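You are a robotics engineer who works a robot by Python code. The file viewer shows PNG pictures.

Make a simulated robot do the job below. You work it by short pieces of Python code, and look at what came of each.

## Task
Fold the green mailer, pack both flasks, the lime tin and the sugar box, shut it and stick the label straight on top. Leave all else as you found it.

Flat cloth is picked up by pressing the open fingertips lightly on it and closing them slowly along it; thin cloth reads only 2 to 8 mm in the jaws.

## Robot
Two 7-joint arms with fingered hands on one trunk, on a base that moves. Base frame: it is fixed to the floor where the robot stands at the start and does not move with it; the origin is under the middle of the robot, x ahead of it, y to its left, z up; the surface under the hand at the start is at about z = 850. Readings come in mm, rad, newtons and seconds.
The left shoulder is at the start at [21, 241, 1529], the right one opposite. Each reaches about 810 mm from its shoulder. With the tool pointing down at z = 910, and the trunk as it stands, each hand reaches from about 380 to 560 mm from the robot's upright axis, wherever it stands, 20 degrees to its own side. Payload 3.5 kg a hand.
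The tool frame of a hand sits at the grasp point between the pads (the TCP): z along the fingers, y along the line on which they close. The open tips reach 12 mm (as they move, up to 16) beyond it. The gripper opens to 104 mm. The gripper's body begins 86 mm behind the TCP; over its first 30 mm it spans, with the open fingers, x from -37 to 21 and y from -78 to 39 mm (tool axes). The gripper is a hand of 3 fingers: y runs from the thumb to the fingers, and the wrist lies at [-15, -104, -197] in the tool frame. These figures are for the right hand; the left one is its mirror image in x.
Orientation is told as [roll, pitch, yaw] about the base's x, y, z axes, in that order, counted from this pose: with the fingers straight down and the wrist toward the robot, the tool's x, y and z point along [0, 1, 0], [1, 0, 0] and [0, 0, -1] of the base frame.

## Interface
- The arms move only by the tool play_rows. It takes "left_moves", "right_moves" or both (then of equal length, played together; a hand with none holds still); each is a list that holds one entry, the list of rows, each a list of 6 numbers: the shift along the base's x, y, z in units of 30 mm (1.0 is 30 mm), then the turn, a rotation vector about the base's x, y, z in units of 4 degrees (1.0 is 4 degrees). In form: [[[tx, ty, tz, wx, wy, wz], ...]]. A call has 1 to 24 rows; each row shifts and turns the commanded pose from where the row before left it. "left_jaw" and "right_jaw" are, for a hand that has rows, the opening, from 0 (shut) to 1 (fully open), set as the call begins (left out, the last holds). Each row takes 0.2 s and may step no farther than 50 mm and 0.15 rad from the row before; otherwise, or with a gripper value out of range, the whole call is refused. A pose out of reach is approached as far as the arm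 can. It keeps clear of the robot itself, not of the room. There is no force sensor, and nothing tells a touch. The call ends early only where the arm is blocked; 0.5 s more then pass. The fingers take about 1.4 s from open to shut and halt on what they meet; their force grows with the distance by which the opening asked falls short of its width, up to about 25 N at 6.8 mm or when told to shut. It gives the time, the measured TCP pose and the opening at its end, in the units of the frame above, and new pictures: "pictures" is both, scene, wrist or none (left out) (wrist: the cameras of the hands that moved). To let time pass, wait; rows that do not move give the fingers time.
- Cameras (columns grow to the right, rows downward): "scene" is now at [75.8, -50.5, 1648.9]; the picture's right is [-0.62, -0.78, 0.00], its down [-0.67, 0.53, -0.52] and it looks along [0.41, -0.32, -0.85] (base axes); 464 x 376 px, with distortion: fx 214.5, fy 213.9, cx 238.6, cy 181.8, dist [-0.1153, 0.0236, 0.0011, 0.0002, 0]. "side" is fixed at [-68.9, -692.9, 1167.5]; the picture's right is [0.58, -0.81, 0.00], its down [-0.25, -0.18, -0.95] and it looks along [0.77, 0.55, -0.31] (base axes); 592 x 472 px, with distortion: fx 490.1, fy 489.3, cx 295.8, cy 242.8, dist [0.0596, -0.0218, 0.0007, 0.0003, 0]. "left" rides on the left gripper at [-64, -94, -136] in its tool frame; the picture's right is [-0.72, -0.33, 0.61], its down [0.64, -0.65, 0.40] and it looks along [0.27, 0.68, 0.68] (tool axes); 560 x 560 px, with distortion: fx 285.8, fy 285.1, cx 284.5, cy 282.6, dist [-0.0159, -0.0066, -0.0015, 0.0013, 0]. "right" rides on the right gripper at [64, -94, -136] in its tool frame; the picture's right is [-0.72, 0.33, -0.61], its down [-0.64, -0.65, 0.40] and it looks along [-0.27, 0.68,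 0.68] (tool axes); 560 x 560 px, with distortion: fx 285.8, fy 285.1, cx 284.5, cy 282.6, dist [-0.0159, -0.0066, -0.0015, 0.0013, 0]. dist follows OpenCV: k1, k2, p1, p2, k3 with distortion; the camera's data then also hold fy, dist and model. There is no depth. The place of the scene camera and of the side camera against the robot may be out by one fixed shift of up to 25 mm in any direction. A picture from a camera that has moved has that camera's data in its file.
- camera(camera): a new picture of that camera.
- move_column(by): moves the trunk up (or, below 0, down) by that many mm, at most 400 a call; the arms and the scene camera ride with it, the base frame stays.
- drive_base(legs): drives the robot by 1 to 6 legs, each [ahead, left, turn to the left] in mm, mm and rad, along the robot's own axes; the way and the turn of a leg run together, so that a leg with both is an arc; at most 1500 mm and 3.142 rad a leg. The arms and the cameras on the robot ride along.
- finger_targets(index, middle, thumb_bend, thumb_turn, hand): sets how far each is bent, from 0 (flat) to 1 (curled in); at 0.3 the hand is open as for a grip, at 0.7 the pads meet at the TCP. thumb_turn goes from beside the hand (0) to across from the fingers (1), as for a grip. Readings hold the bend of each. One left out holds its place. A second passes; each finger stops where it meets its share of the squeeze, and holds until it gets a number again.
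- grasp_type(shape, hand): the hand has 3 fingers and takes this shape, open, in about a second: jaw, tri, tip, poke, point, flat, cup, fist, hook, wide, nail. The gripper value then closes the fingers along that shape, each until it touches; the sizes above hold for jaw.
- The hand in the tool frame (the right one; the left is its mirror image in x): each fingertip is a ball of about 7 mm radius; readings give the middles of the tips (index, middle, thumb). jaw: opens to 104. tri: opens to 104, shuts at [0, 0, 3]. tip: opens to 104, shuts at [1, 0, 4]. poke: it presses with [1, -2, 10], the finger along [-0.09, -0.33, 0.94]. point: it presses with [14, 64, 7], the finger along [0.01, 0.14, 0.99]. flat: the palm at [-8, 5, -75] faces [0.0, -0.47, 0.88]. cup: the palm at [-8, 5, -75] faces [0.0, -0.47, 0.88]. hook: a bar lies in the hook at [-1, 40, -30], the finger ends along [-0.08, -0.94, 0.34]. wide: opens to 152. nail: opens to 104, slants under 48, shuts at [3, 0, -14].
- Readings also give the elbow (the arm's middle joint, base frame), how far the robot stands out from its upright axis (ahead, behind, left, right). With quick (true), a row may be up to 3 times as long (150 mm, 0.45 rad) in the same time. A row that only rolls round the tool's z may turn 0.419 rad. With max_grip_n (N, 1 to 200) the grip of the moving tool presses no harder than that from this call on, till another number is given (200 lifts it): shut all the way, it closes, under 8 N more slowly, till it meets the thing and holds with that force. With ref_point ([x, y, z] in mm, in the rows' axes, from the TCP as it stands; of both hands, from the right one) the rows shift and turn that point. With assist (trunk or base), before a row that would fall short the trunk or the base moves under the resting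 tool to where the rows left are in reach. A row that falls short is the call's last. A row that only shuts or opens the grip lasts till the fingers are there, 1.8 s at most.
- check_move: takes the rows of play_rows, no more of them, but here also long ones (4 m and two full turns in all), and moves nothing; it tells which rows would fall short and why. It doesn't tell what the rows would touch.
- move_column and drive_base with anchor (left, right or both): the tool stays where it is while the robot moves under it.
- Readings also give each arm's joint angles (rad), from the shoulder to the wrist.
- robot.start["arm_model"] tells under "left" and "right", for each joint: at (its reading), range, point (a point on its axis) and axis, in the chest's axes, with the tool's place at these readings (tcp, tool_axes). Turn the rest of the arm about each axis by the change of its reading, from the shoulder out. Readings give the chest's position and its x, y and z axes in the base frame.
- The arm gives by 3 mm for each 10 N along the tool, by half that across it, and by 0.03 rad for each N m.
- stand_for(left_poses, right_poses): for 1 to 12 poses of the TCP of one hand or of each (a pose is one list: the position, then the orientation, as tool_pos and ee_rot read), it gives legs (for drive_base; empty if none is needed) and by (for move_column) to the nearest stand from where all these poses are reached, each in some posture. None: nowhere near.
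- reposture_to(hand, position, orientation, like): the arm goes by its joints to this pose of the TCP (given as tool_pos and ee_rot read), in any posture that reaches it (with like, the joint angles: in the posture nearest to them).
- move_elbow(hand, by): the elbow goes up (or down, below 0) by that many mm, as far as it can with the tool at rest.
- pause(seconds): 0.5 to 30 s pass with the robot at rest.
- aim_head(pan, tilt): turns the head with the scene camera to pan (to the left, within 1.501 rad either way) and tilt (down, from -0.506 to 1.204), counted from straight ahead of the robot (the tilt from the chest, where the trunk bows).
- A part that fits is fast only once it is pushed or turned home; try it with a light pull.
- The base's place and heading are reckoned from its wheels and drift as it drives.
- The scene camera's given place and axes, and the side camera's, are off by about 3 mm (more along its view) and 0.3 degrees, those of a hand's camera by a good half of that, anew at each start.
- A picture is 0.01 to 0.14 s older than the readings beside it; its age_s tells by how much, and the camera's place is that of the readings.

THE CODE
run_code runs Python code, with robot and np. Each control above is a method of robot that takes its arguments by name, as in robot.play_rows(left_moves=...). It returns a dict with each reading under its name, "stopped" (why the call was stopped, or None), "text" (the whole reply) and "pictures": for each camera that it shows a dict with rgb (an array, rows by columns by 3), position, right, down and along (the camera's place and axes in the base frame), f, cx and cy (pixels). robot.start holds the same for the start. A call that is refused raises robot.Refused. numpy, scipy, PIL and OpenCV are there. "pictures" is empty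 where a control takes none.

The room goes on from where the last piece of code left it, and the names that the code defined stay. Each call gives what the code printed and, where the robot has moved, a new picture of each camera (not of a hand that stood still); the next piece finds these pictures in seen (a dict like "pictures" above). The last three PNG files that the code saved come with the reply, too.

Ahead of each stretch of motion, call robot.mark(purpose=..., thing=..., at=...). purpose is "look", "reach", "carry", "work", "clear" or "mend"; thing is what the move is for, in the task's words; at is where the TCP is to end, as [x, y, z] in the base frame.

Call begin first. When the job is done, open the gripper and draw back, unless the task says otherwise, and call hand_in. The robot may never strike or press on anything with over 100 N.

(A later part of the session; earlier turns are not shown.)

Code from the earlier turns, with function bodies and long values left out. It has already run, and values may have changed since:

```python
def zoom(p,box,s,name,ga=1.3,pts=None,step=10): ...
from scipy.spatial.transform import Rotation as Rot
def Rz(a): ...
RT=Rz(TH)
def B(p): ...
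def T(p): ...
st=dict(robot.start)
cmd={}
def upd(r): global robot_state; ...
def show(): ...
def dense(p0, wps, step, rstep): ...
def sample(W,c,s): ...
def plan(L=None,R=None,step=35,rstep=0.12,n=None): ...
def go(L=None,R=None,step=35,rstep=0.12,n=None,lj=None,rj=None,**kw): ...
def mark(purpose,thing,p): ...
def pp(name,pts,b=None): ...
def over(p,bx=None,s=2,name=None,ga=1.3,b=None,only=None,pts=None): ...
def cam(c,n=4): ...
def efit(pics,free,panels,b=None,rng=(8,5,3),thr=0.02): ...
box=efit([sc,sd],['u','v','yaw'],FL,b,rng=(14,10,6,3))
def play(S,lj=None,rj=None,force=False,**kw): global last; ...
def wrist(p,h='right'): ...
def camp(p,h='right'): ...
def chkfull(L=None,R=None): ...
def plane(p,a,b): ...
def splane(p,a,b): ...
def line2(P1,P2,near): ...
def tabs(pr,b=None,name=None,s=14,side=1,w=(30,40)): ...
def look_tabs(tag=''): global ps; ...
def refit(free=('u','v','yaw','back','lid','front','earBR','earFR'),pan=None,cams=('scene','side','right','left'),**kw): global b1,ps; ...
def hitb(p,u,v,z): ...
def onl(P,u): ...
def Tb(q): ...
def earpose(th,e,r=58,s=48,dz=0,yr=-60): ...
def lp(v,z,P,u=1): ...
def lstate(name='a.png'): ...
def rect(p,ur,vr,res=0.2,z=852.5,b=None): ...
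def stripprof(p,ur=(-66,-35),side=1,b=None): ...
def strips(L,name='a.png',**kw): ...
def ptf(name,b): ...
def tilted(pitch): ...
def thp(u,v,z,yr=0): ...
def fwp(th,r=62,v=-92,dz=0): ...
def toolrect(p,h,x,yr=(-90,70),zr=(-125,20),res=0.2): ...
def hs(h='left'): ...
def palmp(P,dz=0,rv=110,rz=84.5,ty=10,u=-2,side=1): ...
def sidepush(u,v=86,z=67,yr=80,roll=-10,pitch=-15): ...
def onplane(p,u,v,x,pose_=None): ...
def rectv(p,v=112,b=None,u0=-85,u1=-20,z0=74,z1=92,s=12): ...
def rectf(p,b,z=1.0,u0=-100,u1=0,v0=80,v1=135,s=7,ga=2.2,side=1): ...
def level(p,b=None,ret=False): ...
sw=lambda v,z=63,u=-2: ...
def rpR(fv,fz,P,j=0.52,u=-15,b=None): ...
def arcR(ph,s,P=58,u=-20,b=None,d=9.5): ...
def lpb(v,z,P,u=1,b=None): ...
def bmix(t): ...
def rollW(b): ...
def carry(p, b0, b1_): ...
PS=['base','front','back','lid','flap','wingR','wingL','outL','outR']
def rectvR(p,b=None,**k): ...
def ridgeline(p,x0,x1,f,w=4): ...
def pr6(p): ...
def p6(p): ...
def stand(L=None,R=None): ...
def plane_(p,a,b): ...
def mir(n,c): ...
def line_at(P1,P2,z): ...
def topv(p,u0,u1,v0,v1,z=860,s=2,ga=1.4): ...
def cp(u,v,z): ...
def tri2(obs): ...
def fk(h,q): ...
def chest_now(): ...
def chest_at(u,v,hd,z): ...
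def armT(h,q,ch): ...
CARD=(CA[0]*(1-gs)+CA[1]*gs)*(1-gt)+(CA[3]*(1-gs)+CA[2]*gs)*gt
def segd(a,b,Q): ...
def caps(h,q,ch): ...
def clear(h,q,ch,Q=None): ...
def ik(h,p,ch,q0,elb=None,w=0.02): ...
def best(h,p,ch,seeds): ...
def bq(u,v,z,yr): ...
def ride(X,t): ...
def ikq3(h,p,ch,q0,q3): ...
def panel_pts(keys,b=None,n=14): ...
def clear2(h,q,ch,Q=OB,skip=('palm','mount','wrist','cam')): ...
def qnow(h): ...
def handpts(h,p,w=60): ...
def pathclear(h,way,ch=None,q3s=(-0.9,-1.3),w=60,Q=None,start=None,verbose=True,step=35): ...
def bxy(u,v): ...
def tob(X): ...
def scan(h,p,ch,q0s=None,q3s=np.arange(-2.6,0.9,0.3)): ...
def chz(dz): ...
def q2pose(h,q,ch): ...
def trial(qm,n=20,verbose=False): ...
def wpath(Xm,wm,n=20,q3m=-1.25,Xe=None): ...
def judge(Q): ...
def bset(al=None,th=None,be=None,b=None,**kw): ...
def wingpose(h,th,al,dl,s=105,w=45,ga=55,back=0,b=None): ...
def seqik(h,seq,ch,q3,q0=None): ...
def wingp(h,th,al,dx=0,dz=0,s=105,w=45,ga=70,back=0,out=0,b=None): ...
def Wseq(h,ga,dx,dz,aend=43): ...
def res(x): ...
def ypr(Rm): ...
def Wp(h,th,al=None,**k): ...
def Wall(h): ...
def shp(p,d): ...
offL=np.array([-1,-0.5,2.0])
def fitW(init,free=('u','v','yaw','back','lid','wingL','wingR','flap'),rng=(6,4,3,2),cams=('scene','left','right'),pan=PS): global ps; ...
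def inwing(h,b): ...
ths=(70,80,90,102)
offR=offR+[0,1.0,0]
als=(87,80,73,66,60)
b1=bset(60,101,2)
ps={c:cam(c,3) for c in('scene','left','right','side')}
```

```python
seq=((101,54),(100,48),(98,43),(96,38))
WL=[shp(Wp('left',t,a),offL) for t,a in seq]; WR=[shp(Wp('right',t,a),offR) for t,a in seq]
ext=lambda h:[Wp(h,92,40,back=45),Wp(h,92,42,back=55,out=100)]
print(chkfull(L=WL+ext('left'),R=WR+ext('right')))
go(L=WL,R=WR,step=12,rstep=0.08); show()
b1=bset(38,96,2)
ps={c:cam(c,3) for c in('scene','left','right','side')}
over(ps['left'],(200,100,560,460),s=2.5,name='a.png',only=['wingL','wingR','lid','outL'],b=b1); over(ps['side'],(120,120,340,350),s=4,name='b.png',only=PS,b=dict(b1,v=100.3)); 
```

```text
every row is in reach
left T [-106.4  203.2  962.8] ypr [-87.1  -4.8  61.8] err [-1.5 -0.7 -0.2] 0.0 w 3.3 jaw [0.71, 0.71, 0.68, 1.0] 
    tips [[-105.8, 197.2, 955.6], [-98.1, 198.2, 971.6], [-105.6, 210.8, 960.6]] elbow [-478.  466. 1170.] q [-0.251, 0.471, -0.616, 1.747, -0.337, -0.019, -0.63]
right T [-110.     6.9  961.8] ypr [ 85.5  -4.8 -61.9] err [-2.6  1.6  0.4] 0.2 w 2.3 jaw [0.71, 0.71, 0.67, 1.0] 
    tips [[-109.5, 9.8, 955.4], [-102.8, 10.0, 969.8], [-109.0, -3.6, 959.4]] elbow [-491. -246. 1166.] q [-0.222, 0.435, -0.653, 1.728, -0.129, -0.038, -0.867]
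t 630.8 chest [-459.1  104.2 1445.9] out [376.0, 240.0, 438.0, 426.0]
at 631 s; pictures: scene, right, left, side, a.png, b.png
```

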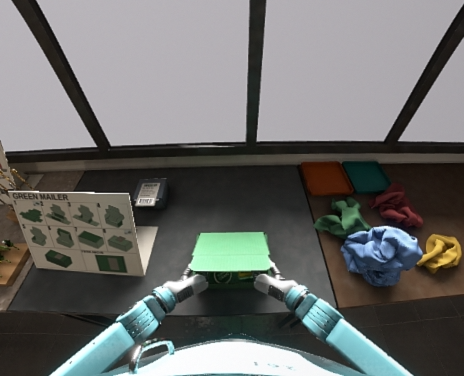

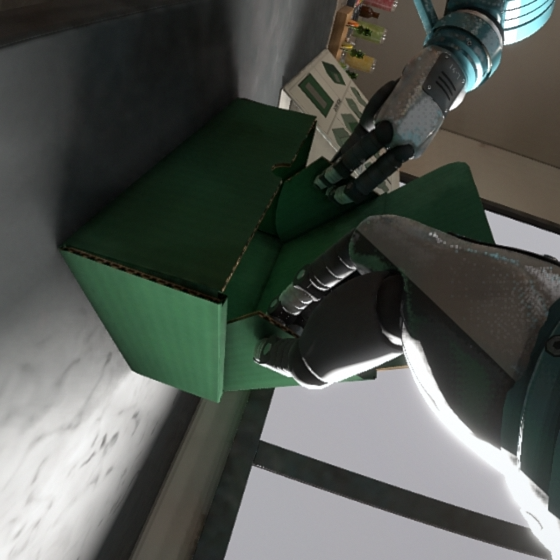

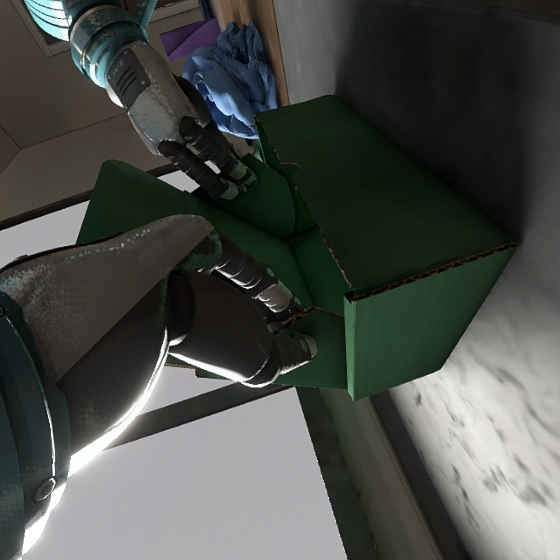

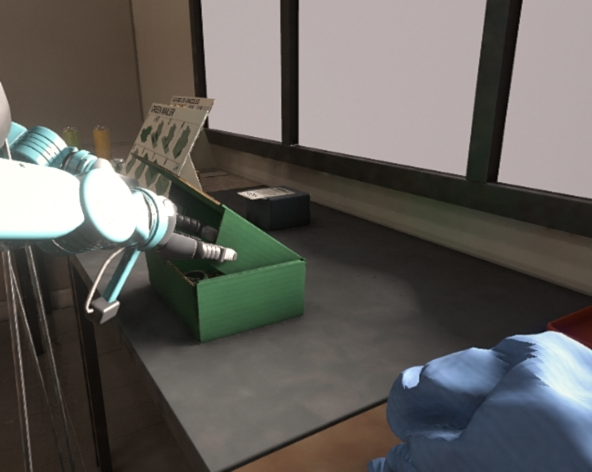

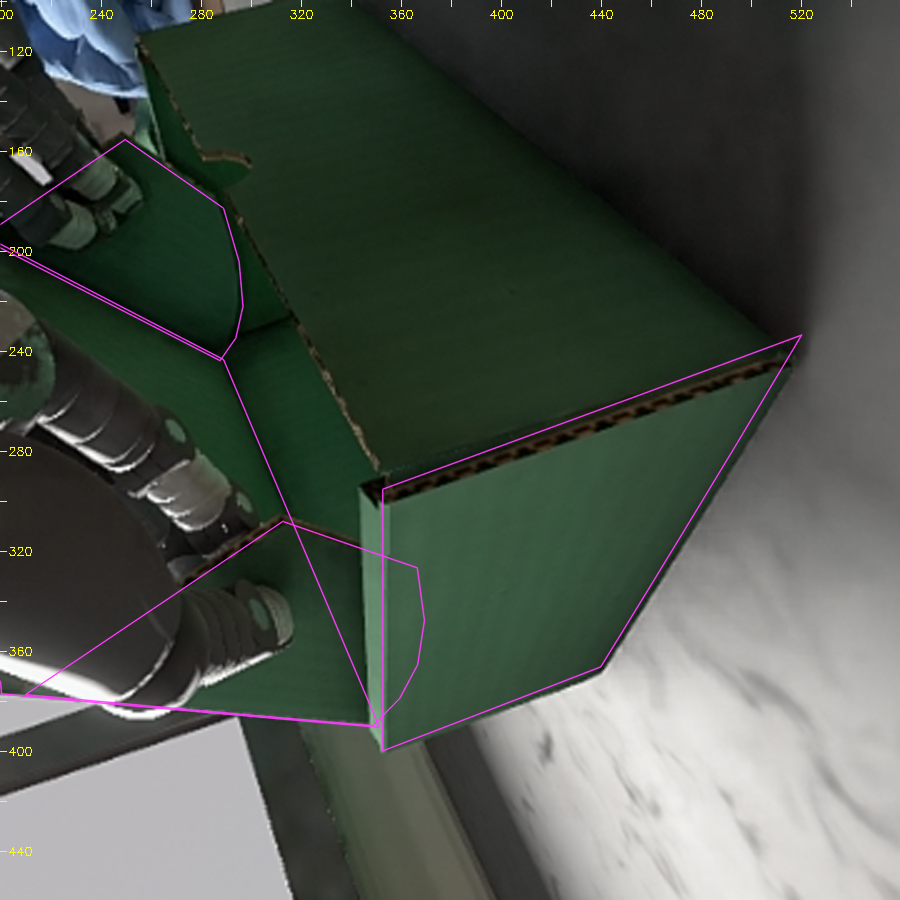

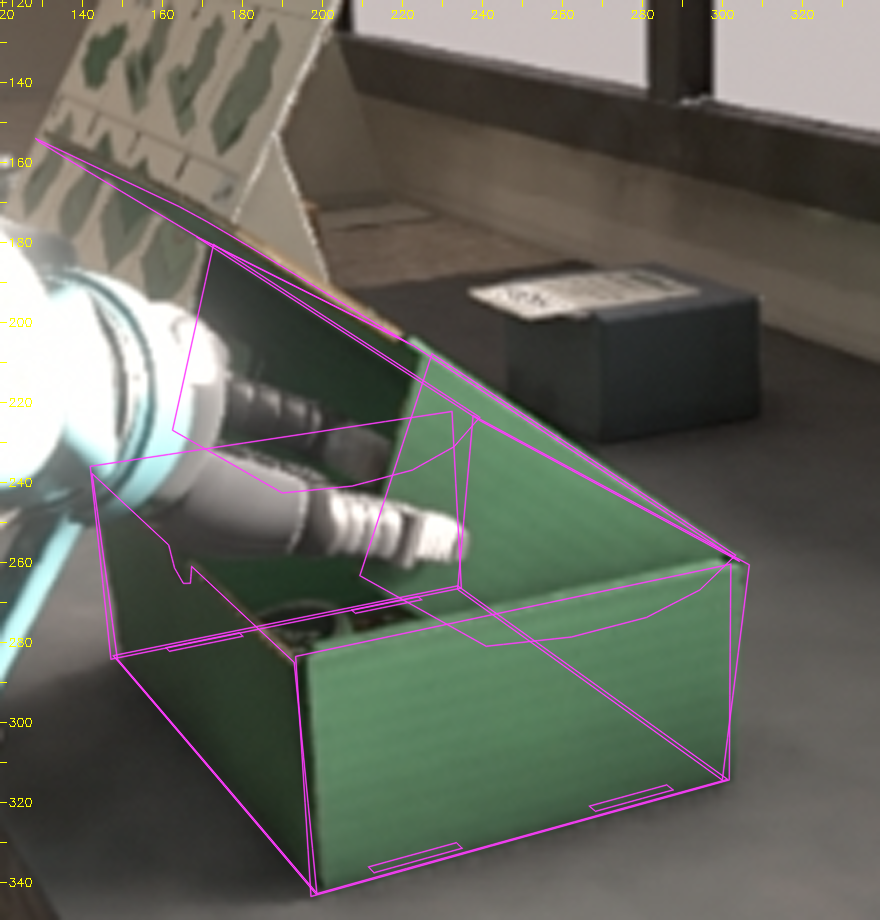

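```python
def vpose(X,y,z,tp=(0,0,0),b=None):
    # X,y,z in box axes (X[2] absolute); tp: tool point to put at X
    b=b or box;Rb=Rz(np.radians(b['yaw']));y=np.array(y,float);y/=np.linalg.norm(y);z=np.array(z,float);z-=y*(z@y);z/=np.linalg.norm(z)
    Rt=Rb@np.stack([np.cross(y,z),y,z],1);P=Rb@np.array([X[0],X[1],0.])+[b['u'],b['v'],X[2]]
    return B(P-Rt@np.array(tp,float)),RT@Rt
rad=np.radians
def stopL(u,v,z,lean=10,yaw=-4): return vpose([u,v,z],[np.sin(rad(yaw)),-np.cos(rad(yaw)),0],[np.sin(rad(lean)),0,-np.cos(rad(lean))])
def pushR(X,psi,rho=25,chi=0,tp=(0,0,0)):
    y=np.array([np.cos(rad(psi))*np.cos(rad(chi)),np.cos(rad(psi))*np.sin(rad(chi)),np.sin(rad(psi))]);z0=np.array([np.sin(rad(psi))*np.cos(rad(chi)),np.sin(rad(psi))*np.sin(rad(chi)),-np.cos(rad(psi))])
    return vpose(X,y,z0*np.cos(rad(rho))+np.cross(y,z0)*np.sin(rad(rho)),tp)
def lidpts(al,be=0,b=None):
    b=bset(al,90,be,b=b);o=[]
    for k,x0,x1,w in(('lid',157,307,105),('flap',307,383,100)):
        g_=np.array([(x,y) for x in np.linspace(x0,x1,14) for y in np.linspace(-w,w,19)]);o.append(pp(k,g_,b))
    return np.vstack(o)
wl=[Wp('left',92,40,back=45),Wp('left',92,42,back=55,out=95),stopL(40,205,1005,30,0),stopL(112,150,975,12),stopL(112,62,945,10)]
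wr=[Wp('right',92,40,back=45),Wp('right',92,42,back=55,out=95),pushR([-55,-190,1095],10,15,55),pushR([-35,-110,1150],0,22,15)]
for al in(38,50,62):
    Q=np.vstack([lidpts(al),CARD])
    o=pathclear('left',wl[1:],w=80,Q=Q,q3s=(-0.8,),verbose=False,start=wl[0]); print(al,'L',[(r[1][1][0],r[2]) for r in o])
    W_,c_=dense(wr[0],wr[1:],35,0.12);print(al,'R',[round(np.min(np.linalg.norm(handpts('right',sample(W_,c_,s),80)[:,None]-Q[None],axis=2))-10) for s in np.arange(0,c_[-1],1)])
th_=(0,-47,2.5)
def flapX(al,be,r,v=20,off=10.5,b=None):
    return tob(pp('flap',[307+r,v,-off],bset(al,90,be,b=b)))
fr=[pushR(flapX(48,be,50),psi,tp=th_) for be,psi in((-10,-5),(30,0),(60,8),(90,18),(110,24))]+[pushR(flapX(27,110,48),24,tp=th_),pushR([-45,20,940],10,tp=(-11,59,4))]
print(chkfull(L=wl+[stopL(100,60,915)]*7,R=wr+[wr[-1]]+fr))
for p in fr: print(np.round(tob(T(p[0]))),np.round(wrist(p)),np.round(ypr(p)))
```

```text
38 L [(29, 25), (44, 30), (64, 47), (53, 37), (51, 34), (58, 35), (68, 43), (70, 38), (58, 30), (41, 32), (48, 26), (62, 17), (54, 10)]
38 R [25, 25, 32, 46, 39, 36, 34, 33, 36, 40, 43, 49, 55, 61, 68, 72, 79, 78, 71, 68]
50 L [(75, 57), (84, 59), (97, 71), (76, 55), (60, 41), (53, 35), (55, 37), (50, 28), (51, 22), (41, 27), (48, 24), (48, 17), (43, 10)]
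50 R [56, 57, 60, 70, 63, 56, 48, 43, 40, 37, 35, 37, 38, 39, 41, 38, 40, 45, 54, 47]
62 L [(119, 86), (126, 88), (135, 97), (108, 77), (84, 59), (66, 43), (53, 36), (37, 23), (31, 14), (41, 21), (36, 20), (32, 15), (28, 10)]
62 R [84, 86, 89, 96, 89, 82, 76, 69, 62, 56, 52, 49, 45, 42, 40, 29, 17, 9, 9, 16]
every row is in reach
[  16.   19. 1088.] [-153.   27. 1269.] [-1.  5. 25.]
[ -11.   19. 1069.] [-195.   28. 1241.] [-1.  0. 25.]
[ -18.   19. 1050.] [-225.   28. 1206.] [-1. -8. 25.]
[ -12.   19. 1033.] [-245.   28. 1164.] [ -1. -18.  25.]
[  -3.   19. 1024.] [-248.   28. 1139.] [ -1. -24.  25.]
[-19.  19. 974.] [-265.   29. 1089.] [ -1. -24.  25.]
[-105.   28.  938.] [-317.   39. 1089.] [ -1. -10.  25.]
at 631 s; pictures: scene, side
```

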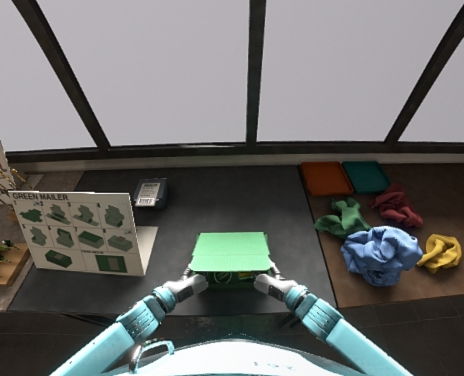

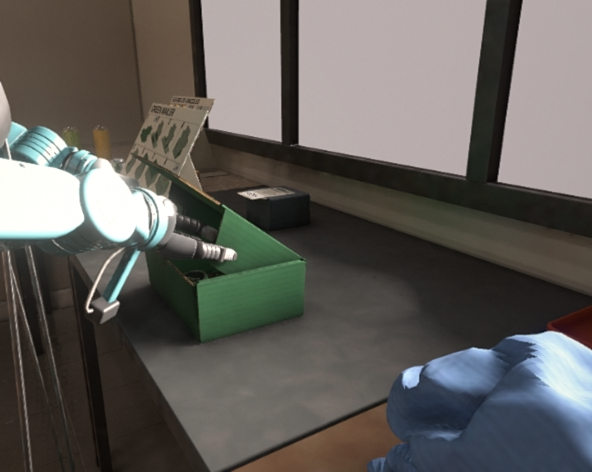

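```python
mark('clear','lid wings of the mailer',wl[1])
play({'left':[shp(Wp('left',95,38),offL),shp(Wp('left',93,38),offL)],'right':[shp(Wp('right',95,38),offR),shp(Wp('right',93,38),offR)]},0.26,0.26)
go(L=wl[:2],R=wr[:2],step=30); show()
ps={c:cam(c,3) for c in('scene','left','right','side')}
b1=efit([ps[c] for c in('scene','left','right')],['u','v','yaw','back','lid','flap'],['front','lid','flap','outL','outR'],bset(45,90,2),rng=(12,8,5,3))
print(180-b1['back']-b1['lid'])
over(ps['left'],s=1.6,name='a.png',only=PS,b=b1); over(ps['side'],(120,100,340,350),s=4,name='b.png',only=PS,b=dict(b1,v=b1['v']-3)); 
```

```text
left T [-149.3  301.7  994.5] ypr [-89.8  -1.7  57.8] err [-0.3 -1.4 -0.7] 0.4 w 27.5 jaw [0.6, 0.6, 0.6, 1.0] 
    tips [[-149.1, 280.6, 988.6], [-140.7, 281.7, 1002.8], [-147.4, 323.4, 992.9]] elbow [-498.  563. 1246.] q [-0.454, 0.852, -0.49, 1.993, -0.236, 0.002, -0.518]
right T [-157.7  -92.4  995.2] ypr [ 88.   -1.3 -58.1] err [-2.6  0.9 -0.8] 0.3 w 28.2 jaw [0.6, 0.6, 0.59, 1.0] 
    tips [[-157.0, -72.9, 988.6], [-148.3, -72.0, 1003.0], [-156.7, -114.8, 993.4]] elbow [-518. -348. 1237.] q [-0.403, 0.829, -0.548, 2.0, -0.031, -0.037, -0.75]
t 633.2 chest [-459.1  103.5 1445.5] out [332.0, 240.0, 536.0, 530.0]
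{'u': np.float64(-77.6), 'v': np.float64(102.9), 'yaw': np.float64(-1.2), 'back': np.float64(75.9), 'lid': np.float64(52.9), 'flap': np.float64(98.5)} n [260, 181, 175] med 0.75
51.25667629315958
at 633 s; pictures: scene, right, left, side, a.png, b.png
```

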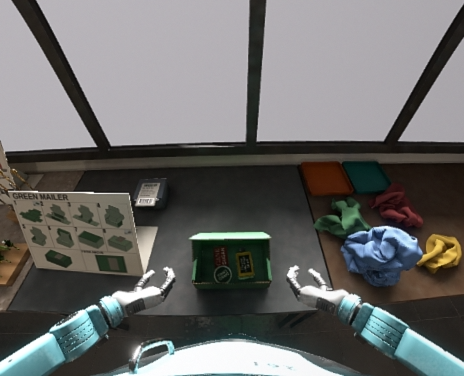

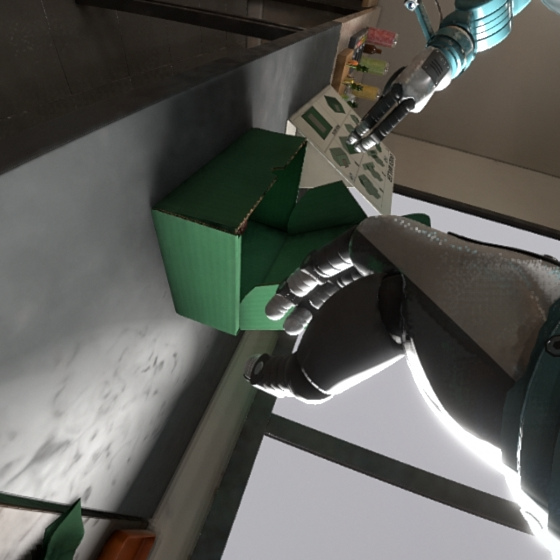

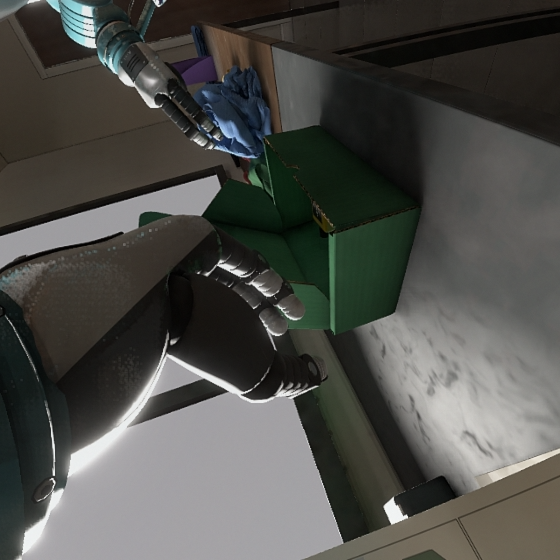

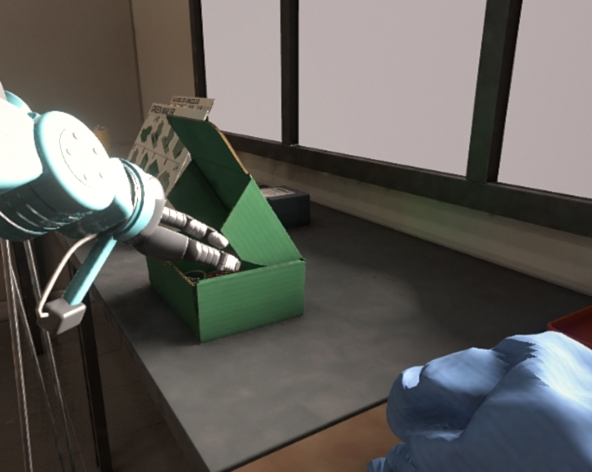

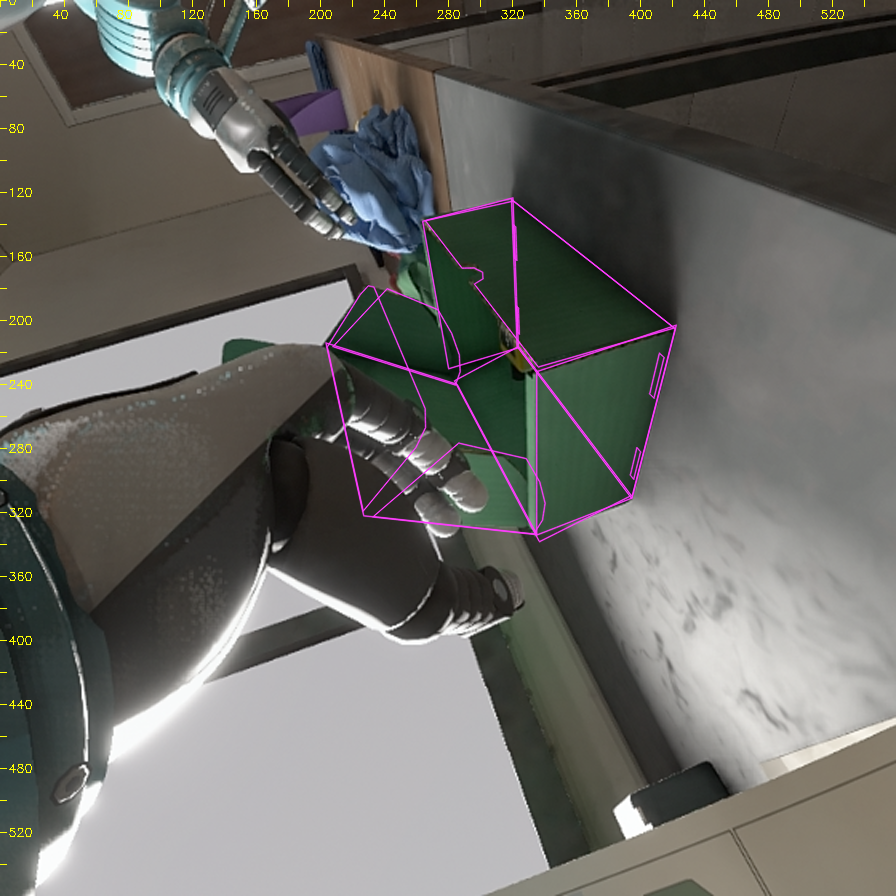

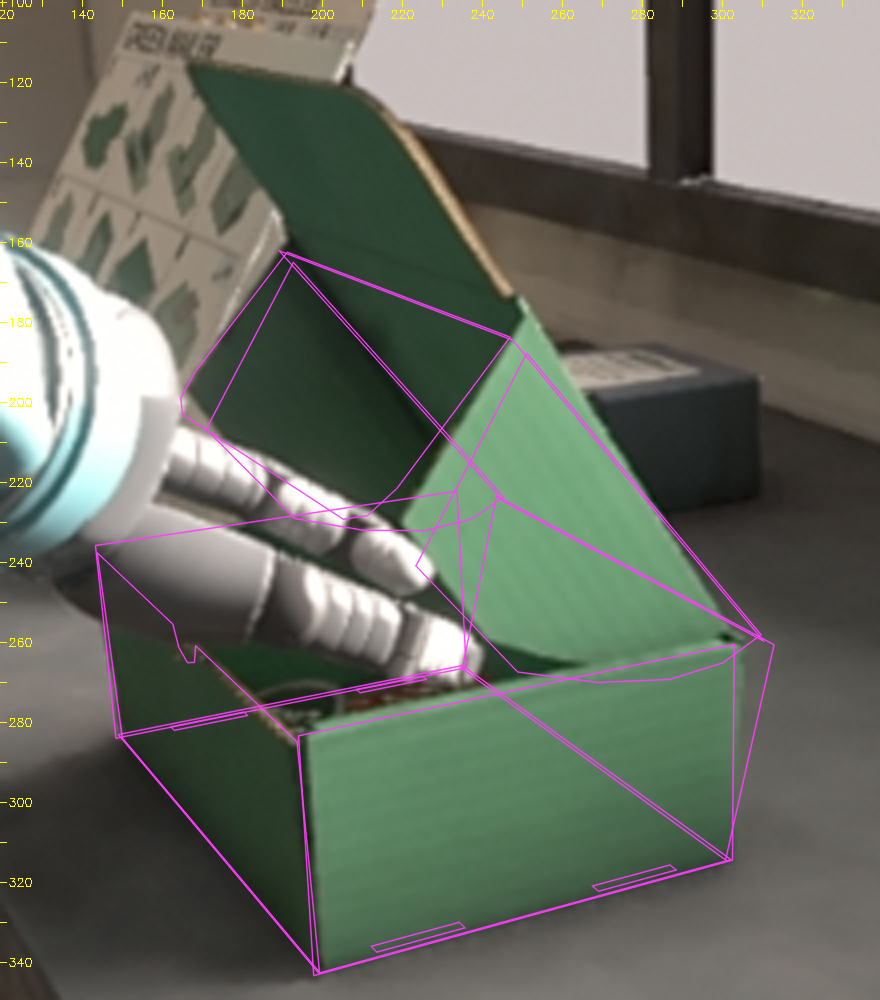

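```python
SV=np.array([0,-3.0,0])
def sidefix(p): 
    q=dict(p);q['position']=np.array(p['position'])-RT@SV;return q
def fitL(init,free=('u','v','yaw','back','lid','flap'),rng=(5,4,3,2),cams=('scene','left','right','side'),pan=('front','lid','flap','outL','outR','wingL','wingR'),new=True):
    global ps
    if new:
        ps={c:cam(c,3) for c in('scene','left','right','side')};ps['side']=sidefix(ps['side'])
    b=efit([ps[c] for c in cams],list(free),list(pan),init,rng=rng);print('alpha',round(180-b['back']-b['lid'],1));return b
b1=fitL(bset(58,90,2,b=dict(box,u=-78,v=103,yaw=-1,back=86)))
over(ps['left'],(120,100,440,360),s=3,name='a.png',only=PS,b=b1); over(ps['side'],(120,100,340,350),s=4,name='b.png',only=PS,b=b1); 
```

```text
{'u': np.float64(-77.2), 'v': np.float64(102.8), 'yaw': np.float64(-1.1), 'back': np.float64(82.0), 'lid': np.float64(43.7), 'flap': np.float64(-8.5)} n [238, 178, 169, 158] med 0.58
alpha 54.3
at 633 s; pictures: a.png, b.png
```

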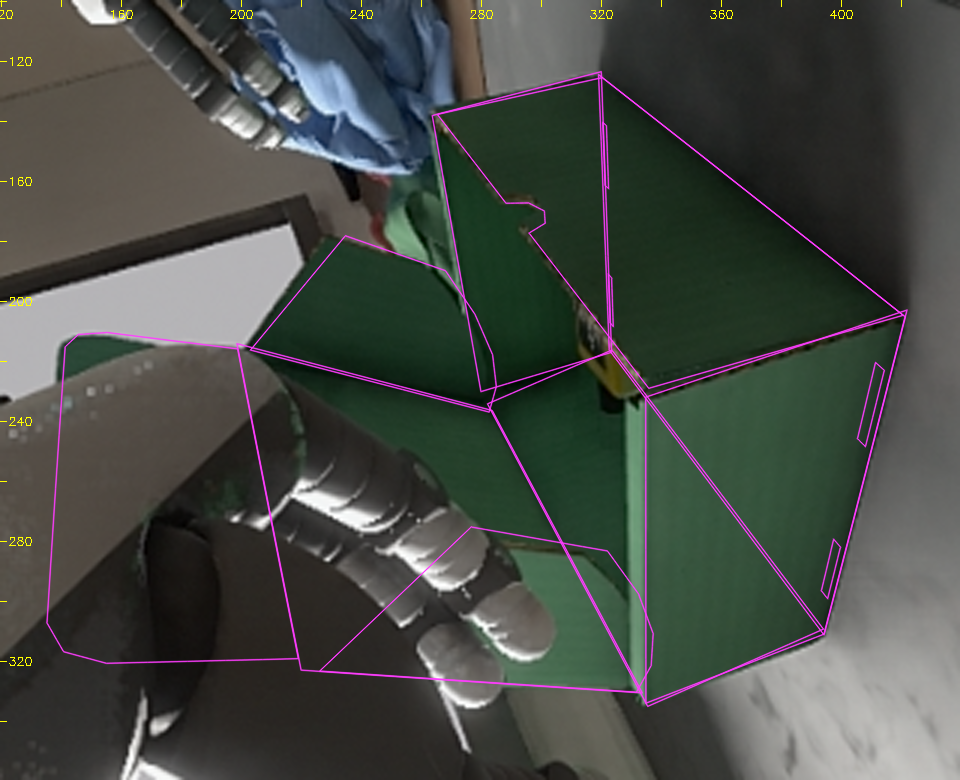

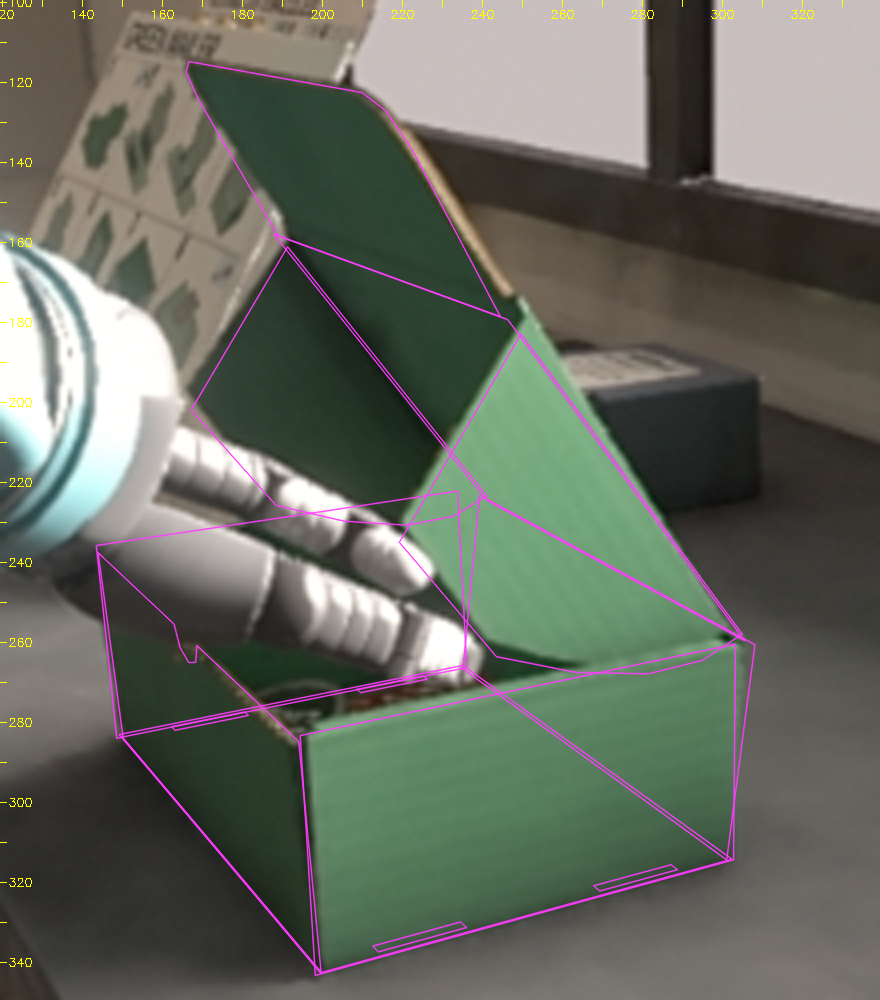

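```python
box.update(u=-77.5,v=102.8,yaw=-1.1,back=84.5); box['lid']=180-84.5-56.5
TIP=np.array([13.,86,-4])
def padR(X,roll,tau=10,chi=0,tp=None):
    f=np.array([0,np.cos(rad(tau)),-np.sin(rad(tau))]);m=np.array([0,-np.sin(rad(tau)),-np.cos(rad(tau))])
    Rr=Rot.from_rotvec([0,-rad(roll),0]).as_matrix()@Rz(rad(-chi));f=Rr@f;m=Rr@m
    return vpose(X,0.88*f-0.47*m,0.47*f+0.88*m,TIP if tp is None else tp)
print(np.round(tob(T(padR([0,0,1000],65)[0]))),np.round(wrist(padR([0,0,1000],65))))
hov=padR(flapX(56.5,0,54,v=10,off=55),-20)
wl2=[stopL(40,207,1005,30,0),stopL(120,150,975,12,2),stopL(118,62,945,10,4),stopL(106,60,915,10,4)]
wr2=[padR([-60,-120,1090],10),padR([0,-60,1150],-12),hov]
Q=np.vstack([lidpts(56.5),CARD])
o=pathclear('left',wl2,w=82,Q=Q,q3s=(-0.8,),verbose=False); print('L',[(r[1][1][0],r[2]) for r in o])
Sx=plan(L=wl2,R=wr2,rstep=0.14);print('R',[round(np.min(np.linalg.norm(handpts('right',p,28)[:,None]-Q[None],axis=2))-10) for p in Sx['right']])
sw=[(56.5,0,-20),(48,6,-20),(43,15,-15),(43,35,0),(43,60,20),(43,85,42),(42,112,60),(32,112,65),(24,110,68)]
fr=[padR(flapX(a,b_,52,v=10),r_) for a,b_,r_ in sw]
print(chkfull(L=wl2+[wl2[-1]]*8,R=wr2+fr))
for p in fr: print(np.round(tob(T(p[0]+p[1]@TIP))),'wrist',np.round(tob(wrist(p))),'cam',np.round(tob(camp(p))))
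```

```text
[ 33. -80. 999.] [-183. -136. 1078.]
L [(94, 67), (73, 50), (59, 38), (54, 38), (44, 26), (45, 25), (44, 35), (50, 35), (50, 29), (27, 24), (16, 8)]
R [94, 88, 83, 78, 75, 73, 68, 46, 30, 29, 27, 20]
every row is in reach
[ -19.   11. 1105.] wrist [  50. -230. 1212.] cam [ -43. -202. 1188.]
[ -48.   11. 1085.] wrist [  21. -230. 1192.] cam [ -72. -202. 1168.]
[ -67.   10. 1067.] wrist [  -8. -230. 1179.] cam [ -98. -202. 1147.]
[ -75.   10. 1050.] wrist [ -47. -230. 1175.] cam [-126. -202. 1120.]
[ -78.   10. 1028.] wrist [ -94. -230. 1154.] cam [-150. -202. 1075.]
[ -70.   10. 1006.] wrist [-133. -230. 1117.] cam [-155. -202. 1024.]
[-54.  10. 986.] wrist [-148. -230. 1073.] cam [-139. -202.  977.]
[-61.  10. 961.] wrist [-162. -230. 1039.] cam [-146. -202.  944.]
[-66.  10. 941.] wrist [-171. -230. 1014.] cam [-149. -202.  920.]
at 633 s; pictures: scene, side
```

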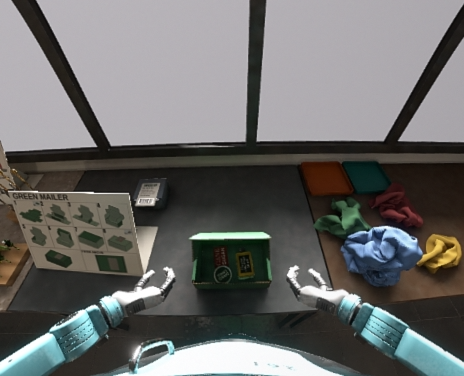

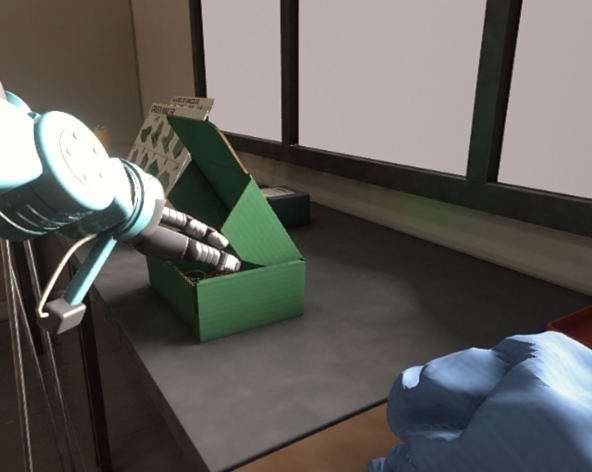

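```python
mark('reach','tuck flap of the mailer',padR(flapX(56.5,0,54,v=10),-20))
go(L=wl2,R=wr2,lj=0.8,rj=0.4,rstep=0.14)
upd(robot.finger_targets(index=0.12,middle=0.0,thumb_bend=0.0,thumb_turn=0.0,hand='right')); show(); hs('right'); hs('left')
b1=fitL(bset(56.5,90,0),free=('u','v','yaw','lid'))
over(ps['left'],(120,150,480,450),s=2.6,name='a.png',only=PS,b=b1); over(ps['side'],(120,60,380,350),s=3.3,name='b.png',only=PS,b=b1); over(ps['right'],s=1.6,name='c.png',only=PS,b=b1);
```

```text
left T [ 30.5 161.6 915.4] ypr [-87.2   0.1   9.9] err [0.9 0.8 0.4] 0.2 w 85.8 jaw [0.38, 0.38, 0.37, 0.99] 
    tips [[27.0, 113.5, 910.3], [44.4, 113.8, 913.6], [27.8, 212.5, 912.9]] elbow [-190.  390. 1269.] q [0.967, 0.272, -1.644, 0.82, 1.988, -0.553, -1.436]
right T [ -62.7   34.1 1097.3] ypr [ 82.7 -17.1  20.9] err [-2.5  1.5 -0.9] 0.2 w 113.8 fingers [0.32, 0.29, 0.28, 0.89] 
    tips [[-63.8, 89.3, 1117.0], [-46.6, 93.7, 1108.4], [-87.3, -31.8, 1086.0]] elbow [-171. -260. 1415.] q [1.555, 0.457, -2.29, 1.332, 0.03, 0.799, 1.501]
t 638.4 chest [-459.2  102.6 1443.9] out [523.0, 240.0, 360.0, 432.0]
right TCP box [ 16.1 -68.4 245.8] err [-2.5  1.5 -0.9] ang 0.2 bend [0.32, 0.29, 0.28, 0.89] w 113.8
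   tips box [[13.9, -13.2, 265.5], [31.0, -8.5, 256.9], [-7.2, -134.7, 234.5]] tool [[8.5, 58.0, 0.3], [-10.5, 61.7, 3.9], [18.3, -68.7, -3.0]]
left TCP box [106.8  60.8  63.9] err [0.8 0.8 0.4] ang 0.2 bend [0.38, 0.38, 0.37, 0.99] w 85.8
   tips box [[104.3, 12.7, 58.8], [121.7, 13.3, 62.1], [103.2, 111.7, 61.4]] tool [[-6.6, 47.9, 4.0], [11.1, 48.4, 3.7], [-0.6, -51.0, 2.5]]
{'u': np.float64(-76.4), 'v': np.float64(100.2), 'yaw': np.float64(-1.0), 'lid': np.float64(37.7)} n [193, 20, 162, 208] med 0.72
alpha 57.8
at 638 s; pictures: scene, right, left, side, a.png, b.png, c.png
```

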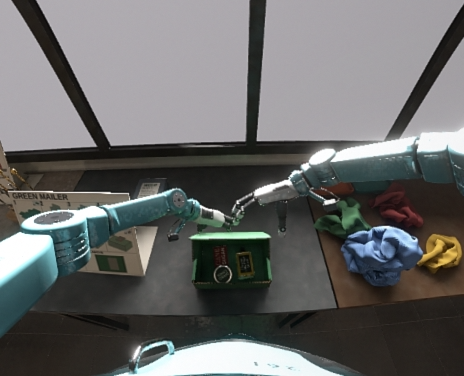

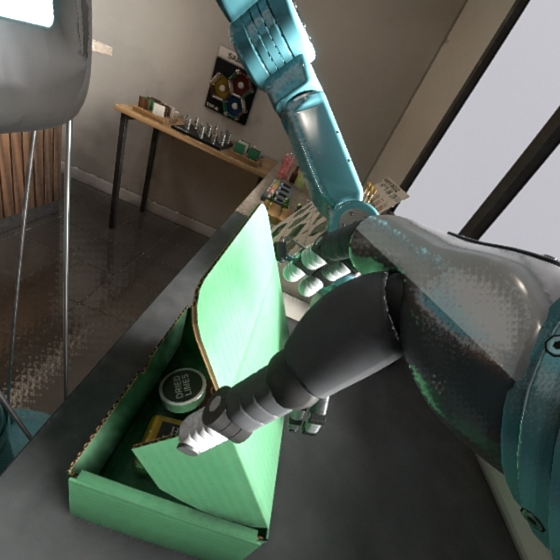

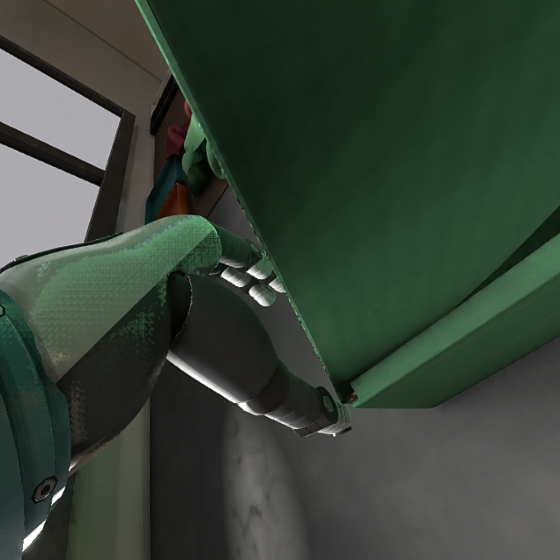

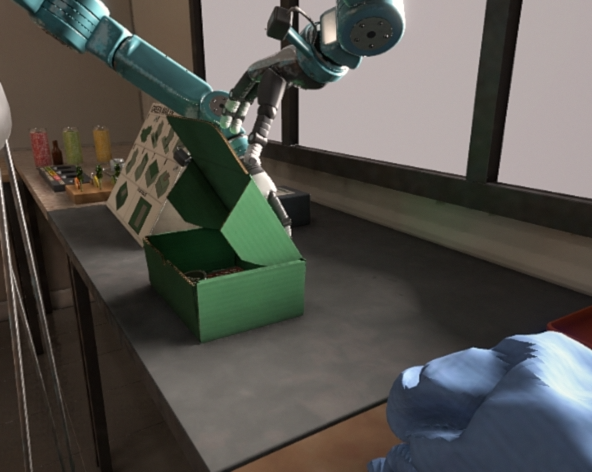

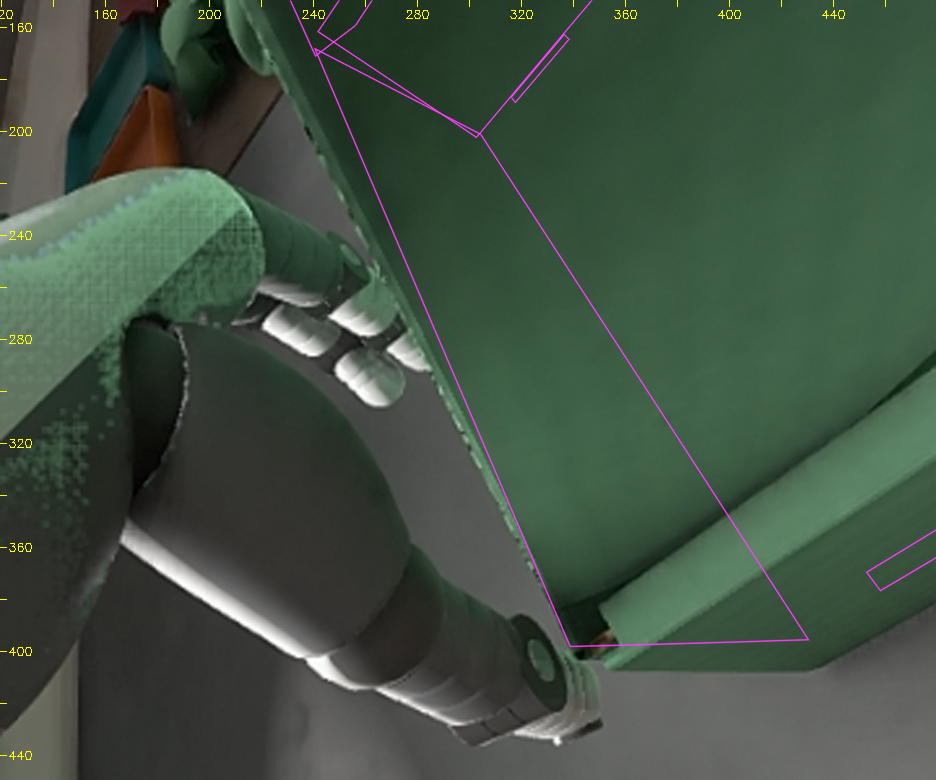

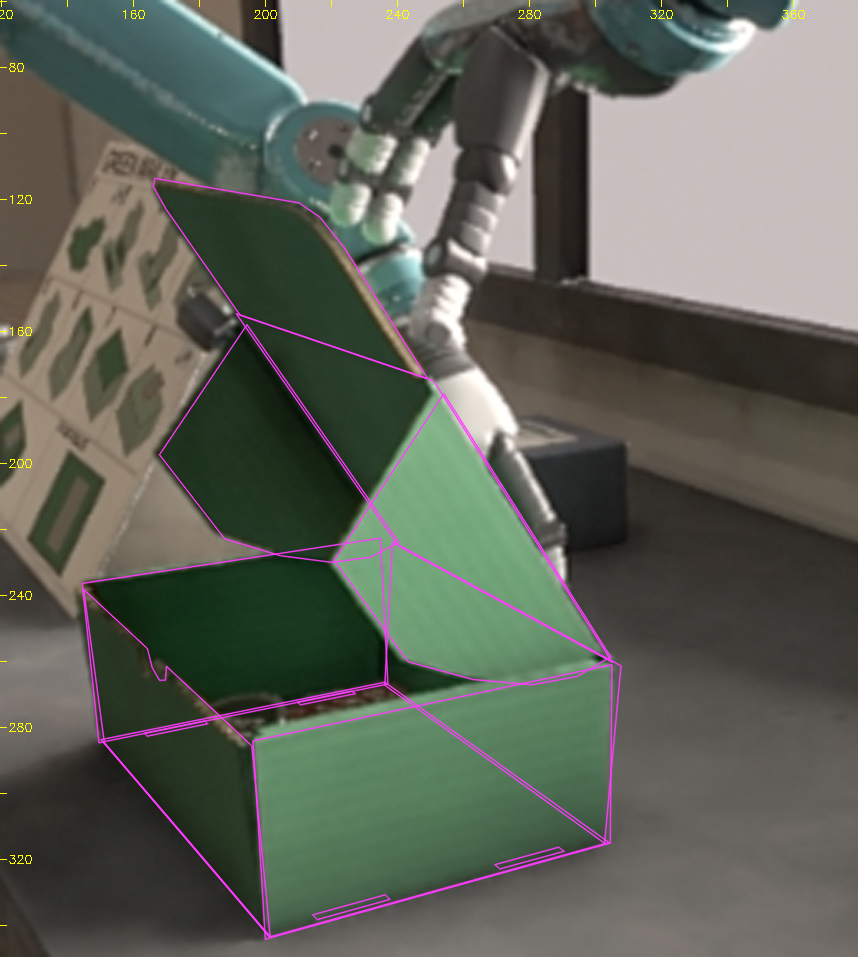

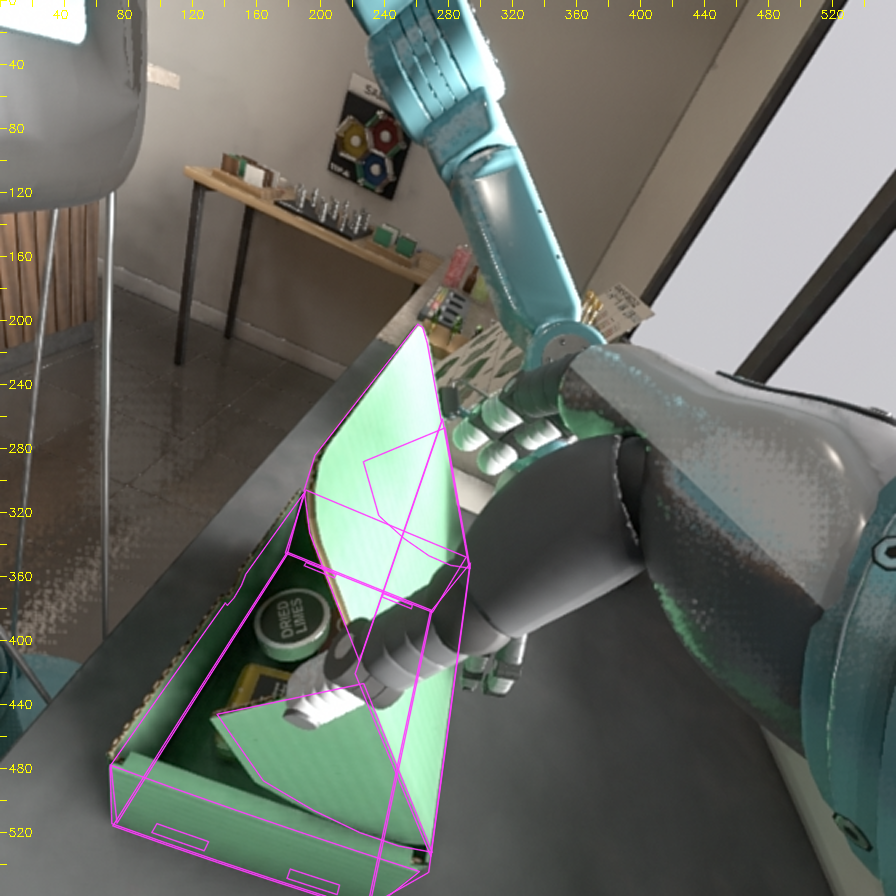

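```python
r=robot.camera(camera='right'); print(r['t'],r['right_bend'],r['right_shape'])
upd(r); hs('right')
```

```text
Traceback (most recent call last):
  File "code303", line 2, in <module>
    r=robot.camera(camera='right'); print(r['t'],r['right_bend'],r['right_shape'])
                                          ~^^^^^
KeyError: 't'
at 638 s; pictures: none, as the robot has not moved
```

```python
upd(robot.pause(seconds=0.5)); hs('right'); print(st['text'][:900])
```

```text
right TCP box [ 16.1 -68.4 245.8] err [-2.5  1.5 -0.9] ang 0.3 bend [0.2, 0.19, 0.1, 0.81] w 136.5
   tips box [[17.2, 0.7, 276.5], [35.0, 5.8, 267.3], [-14.2, -142.1, 238.9]] tool [[9.1, 74.8, -6.2], [-10.8, 78.8, -2.2], [26.4, -75.1, -7.0]]
t: 638.9
left_tool_pos: [559.3, -194.8, 915.4]
left_ee_rot: [0.172, 0.001, -1.906]
left_width: 85.8
left_shape: jaw
left_bend: [0.38, 0.38, 0.37, 0.99]
left_fingertips: [[-6.6, 47.9, 4.0], [11.1, 48.4, 3.7], [-0.6, -51.0, 2.5]]
left_joint angles: [0.967, 0.272, -1.644, 0.82, 1.988, -0.553, -1.438]
left_elbow: [440.0, 99.4, 1269.2]
right_tool_pos: [425.1, -278.1, 1097.3]
right_ee_rot: [0.364, -0.299, 1.06]
right_width: 136.5
right_shape: fingers
right_bend: [0.2, 0.19, 0.1, 0.81]
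right_fingertips: [[9.1, 74.8, -6.2], [-10.8, 78.8, -2.2], [26.4, -75.1, -7.0]]
right_joint angles: [1.555, 0.457, -2.29, 1.332, 0.03, 0.799, 1.501]
right_elbow: [214.4, -509.9, 1415.3]
trunk travel left (down, up): [-539.0, 215.0]
robot x, y, heading: [78.6, -62.6, -0.408]
stands out: [523.0, 240.0, 360.0, 432.0]
chest position: [83.2, -66.1, 1443.9]
chest axes: [[0.9167, -0.3992, -0.014], [0.3993, 0.9168, 0.0],
at 639 s; pictures: scene, right, side
```

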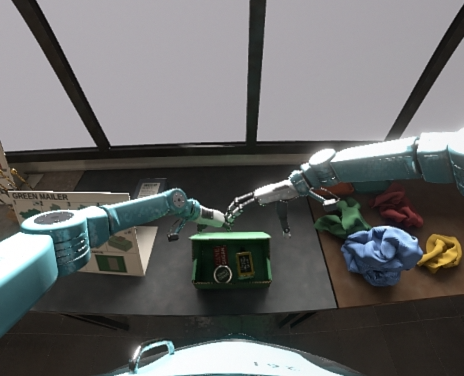

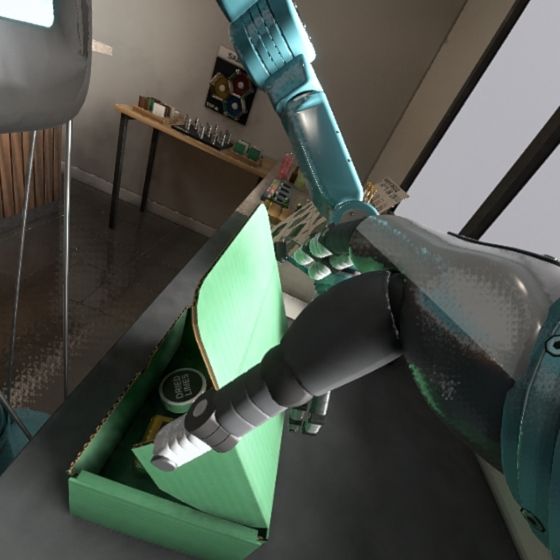

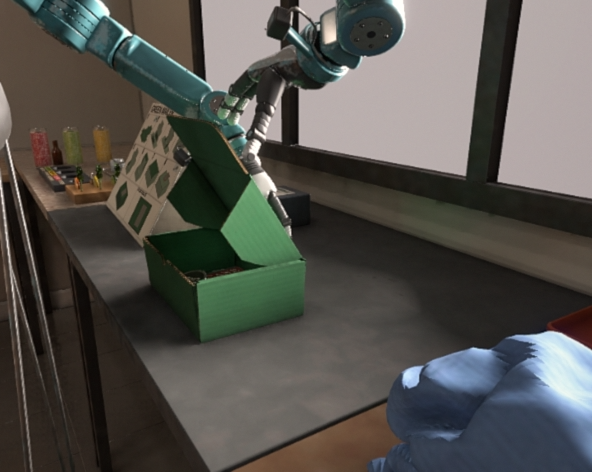

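```python
upd(robot.finger_targets(index=0.13,middle=0.0,thumb_bend=0.0,thumb_turn=0.85,hand='right')); hs('right')
Rc=cam('right'); D=sidefix(cam('side'))
zoom(Rc,(150,180,400,400),4,'a.png'); zoom(D,(190,40,330,200),6,'b.png');
```

```text
right TCP box [ 16.1 -68.4 245.8] err [-2.5  1.5 -0.9] ang 0.3 bend [0.12, 0.03, 0.09, 0.8] w 145.0
   tips box [[19.5, 7.3, 283.0], [42.2, 23.5, 286.4], [-12.3, -144.5, 239.1]] tool [[9.1, 83.3, -10.7], [-11.1, 102.0, -16.1], [24.7, -77.2, -8.5]]
at 640 s; pictures: scene, right, side, a.png, b.png
```

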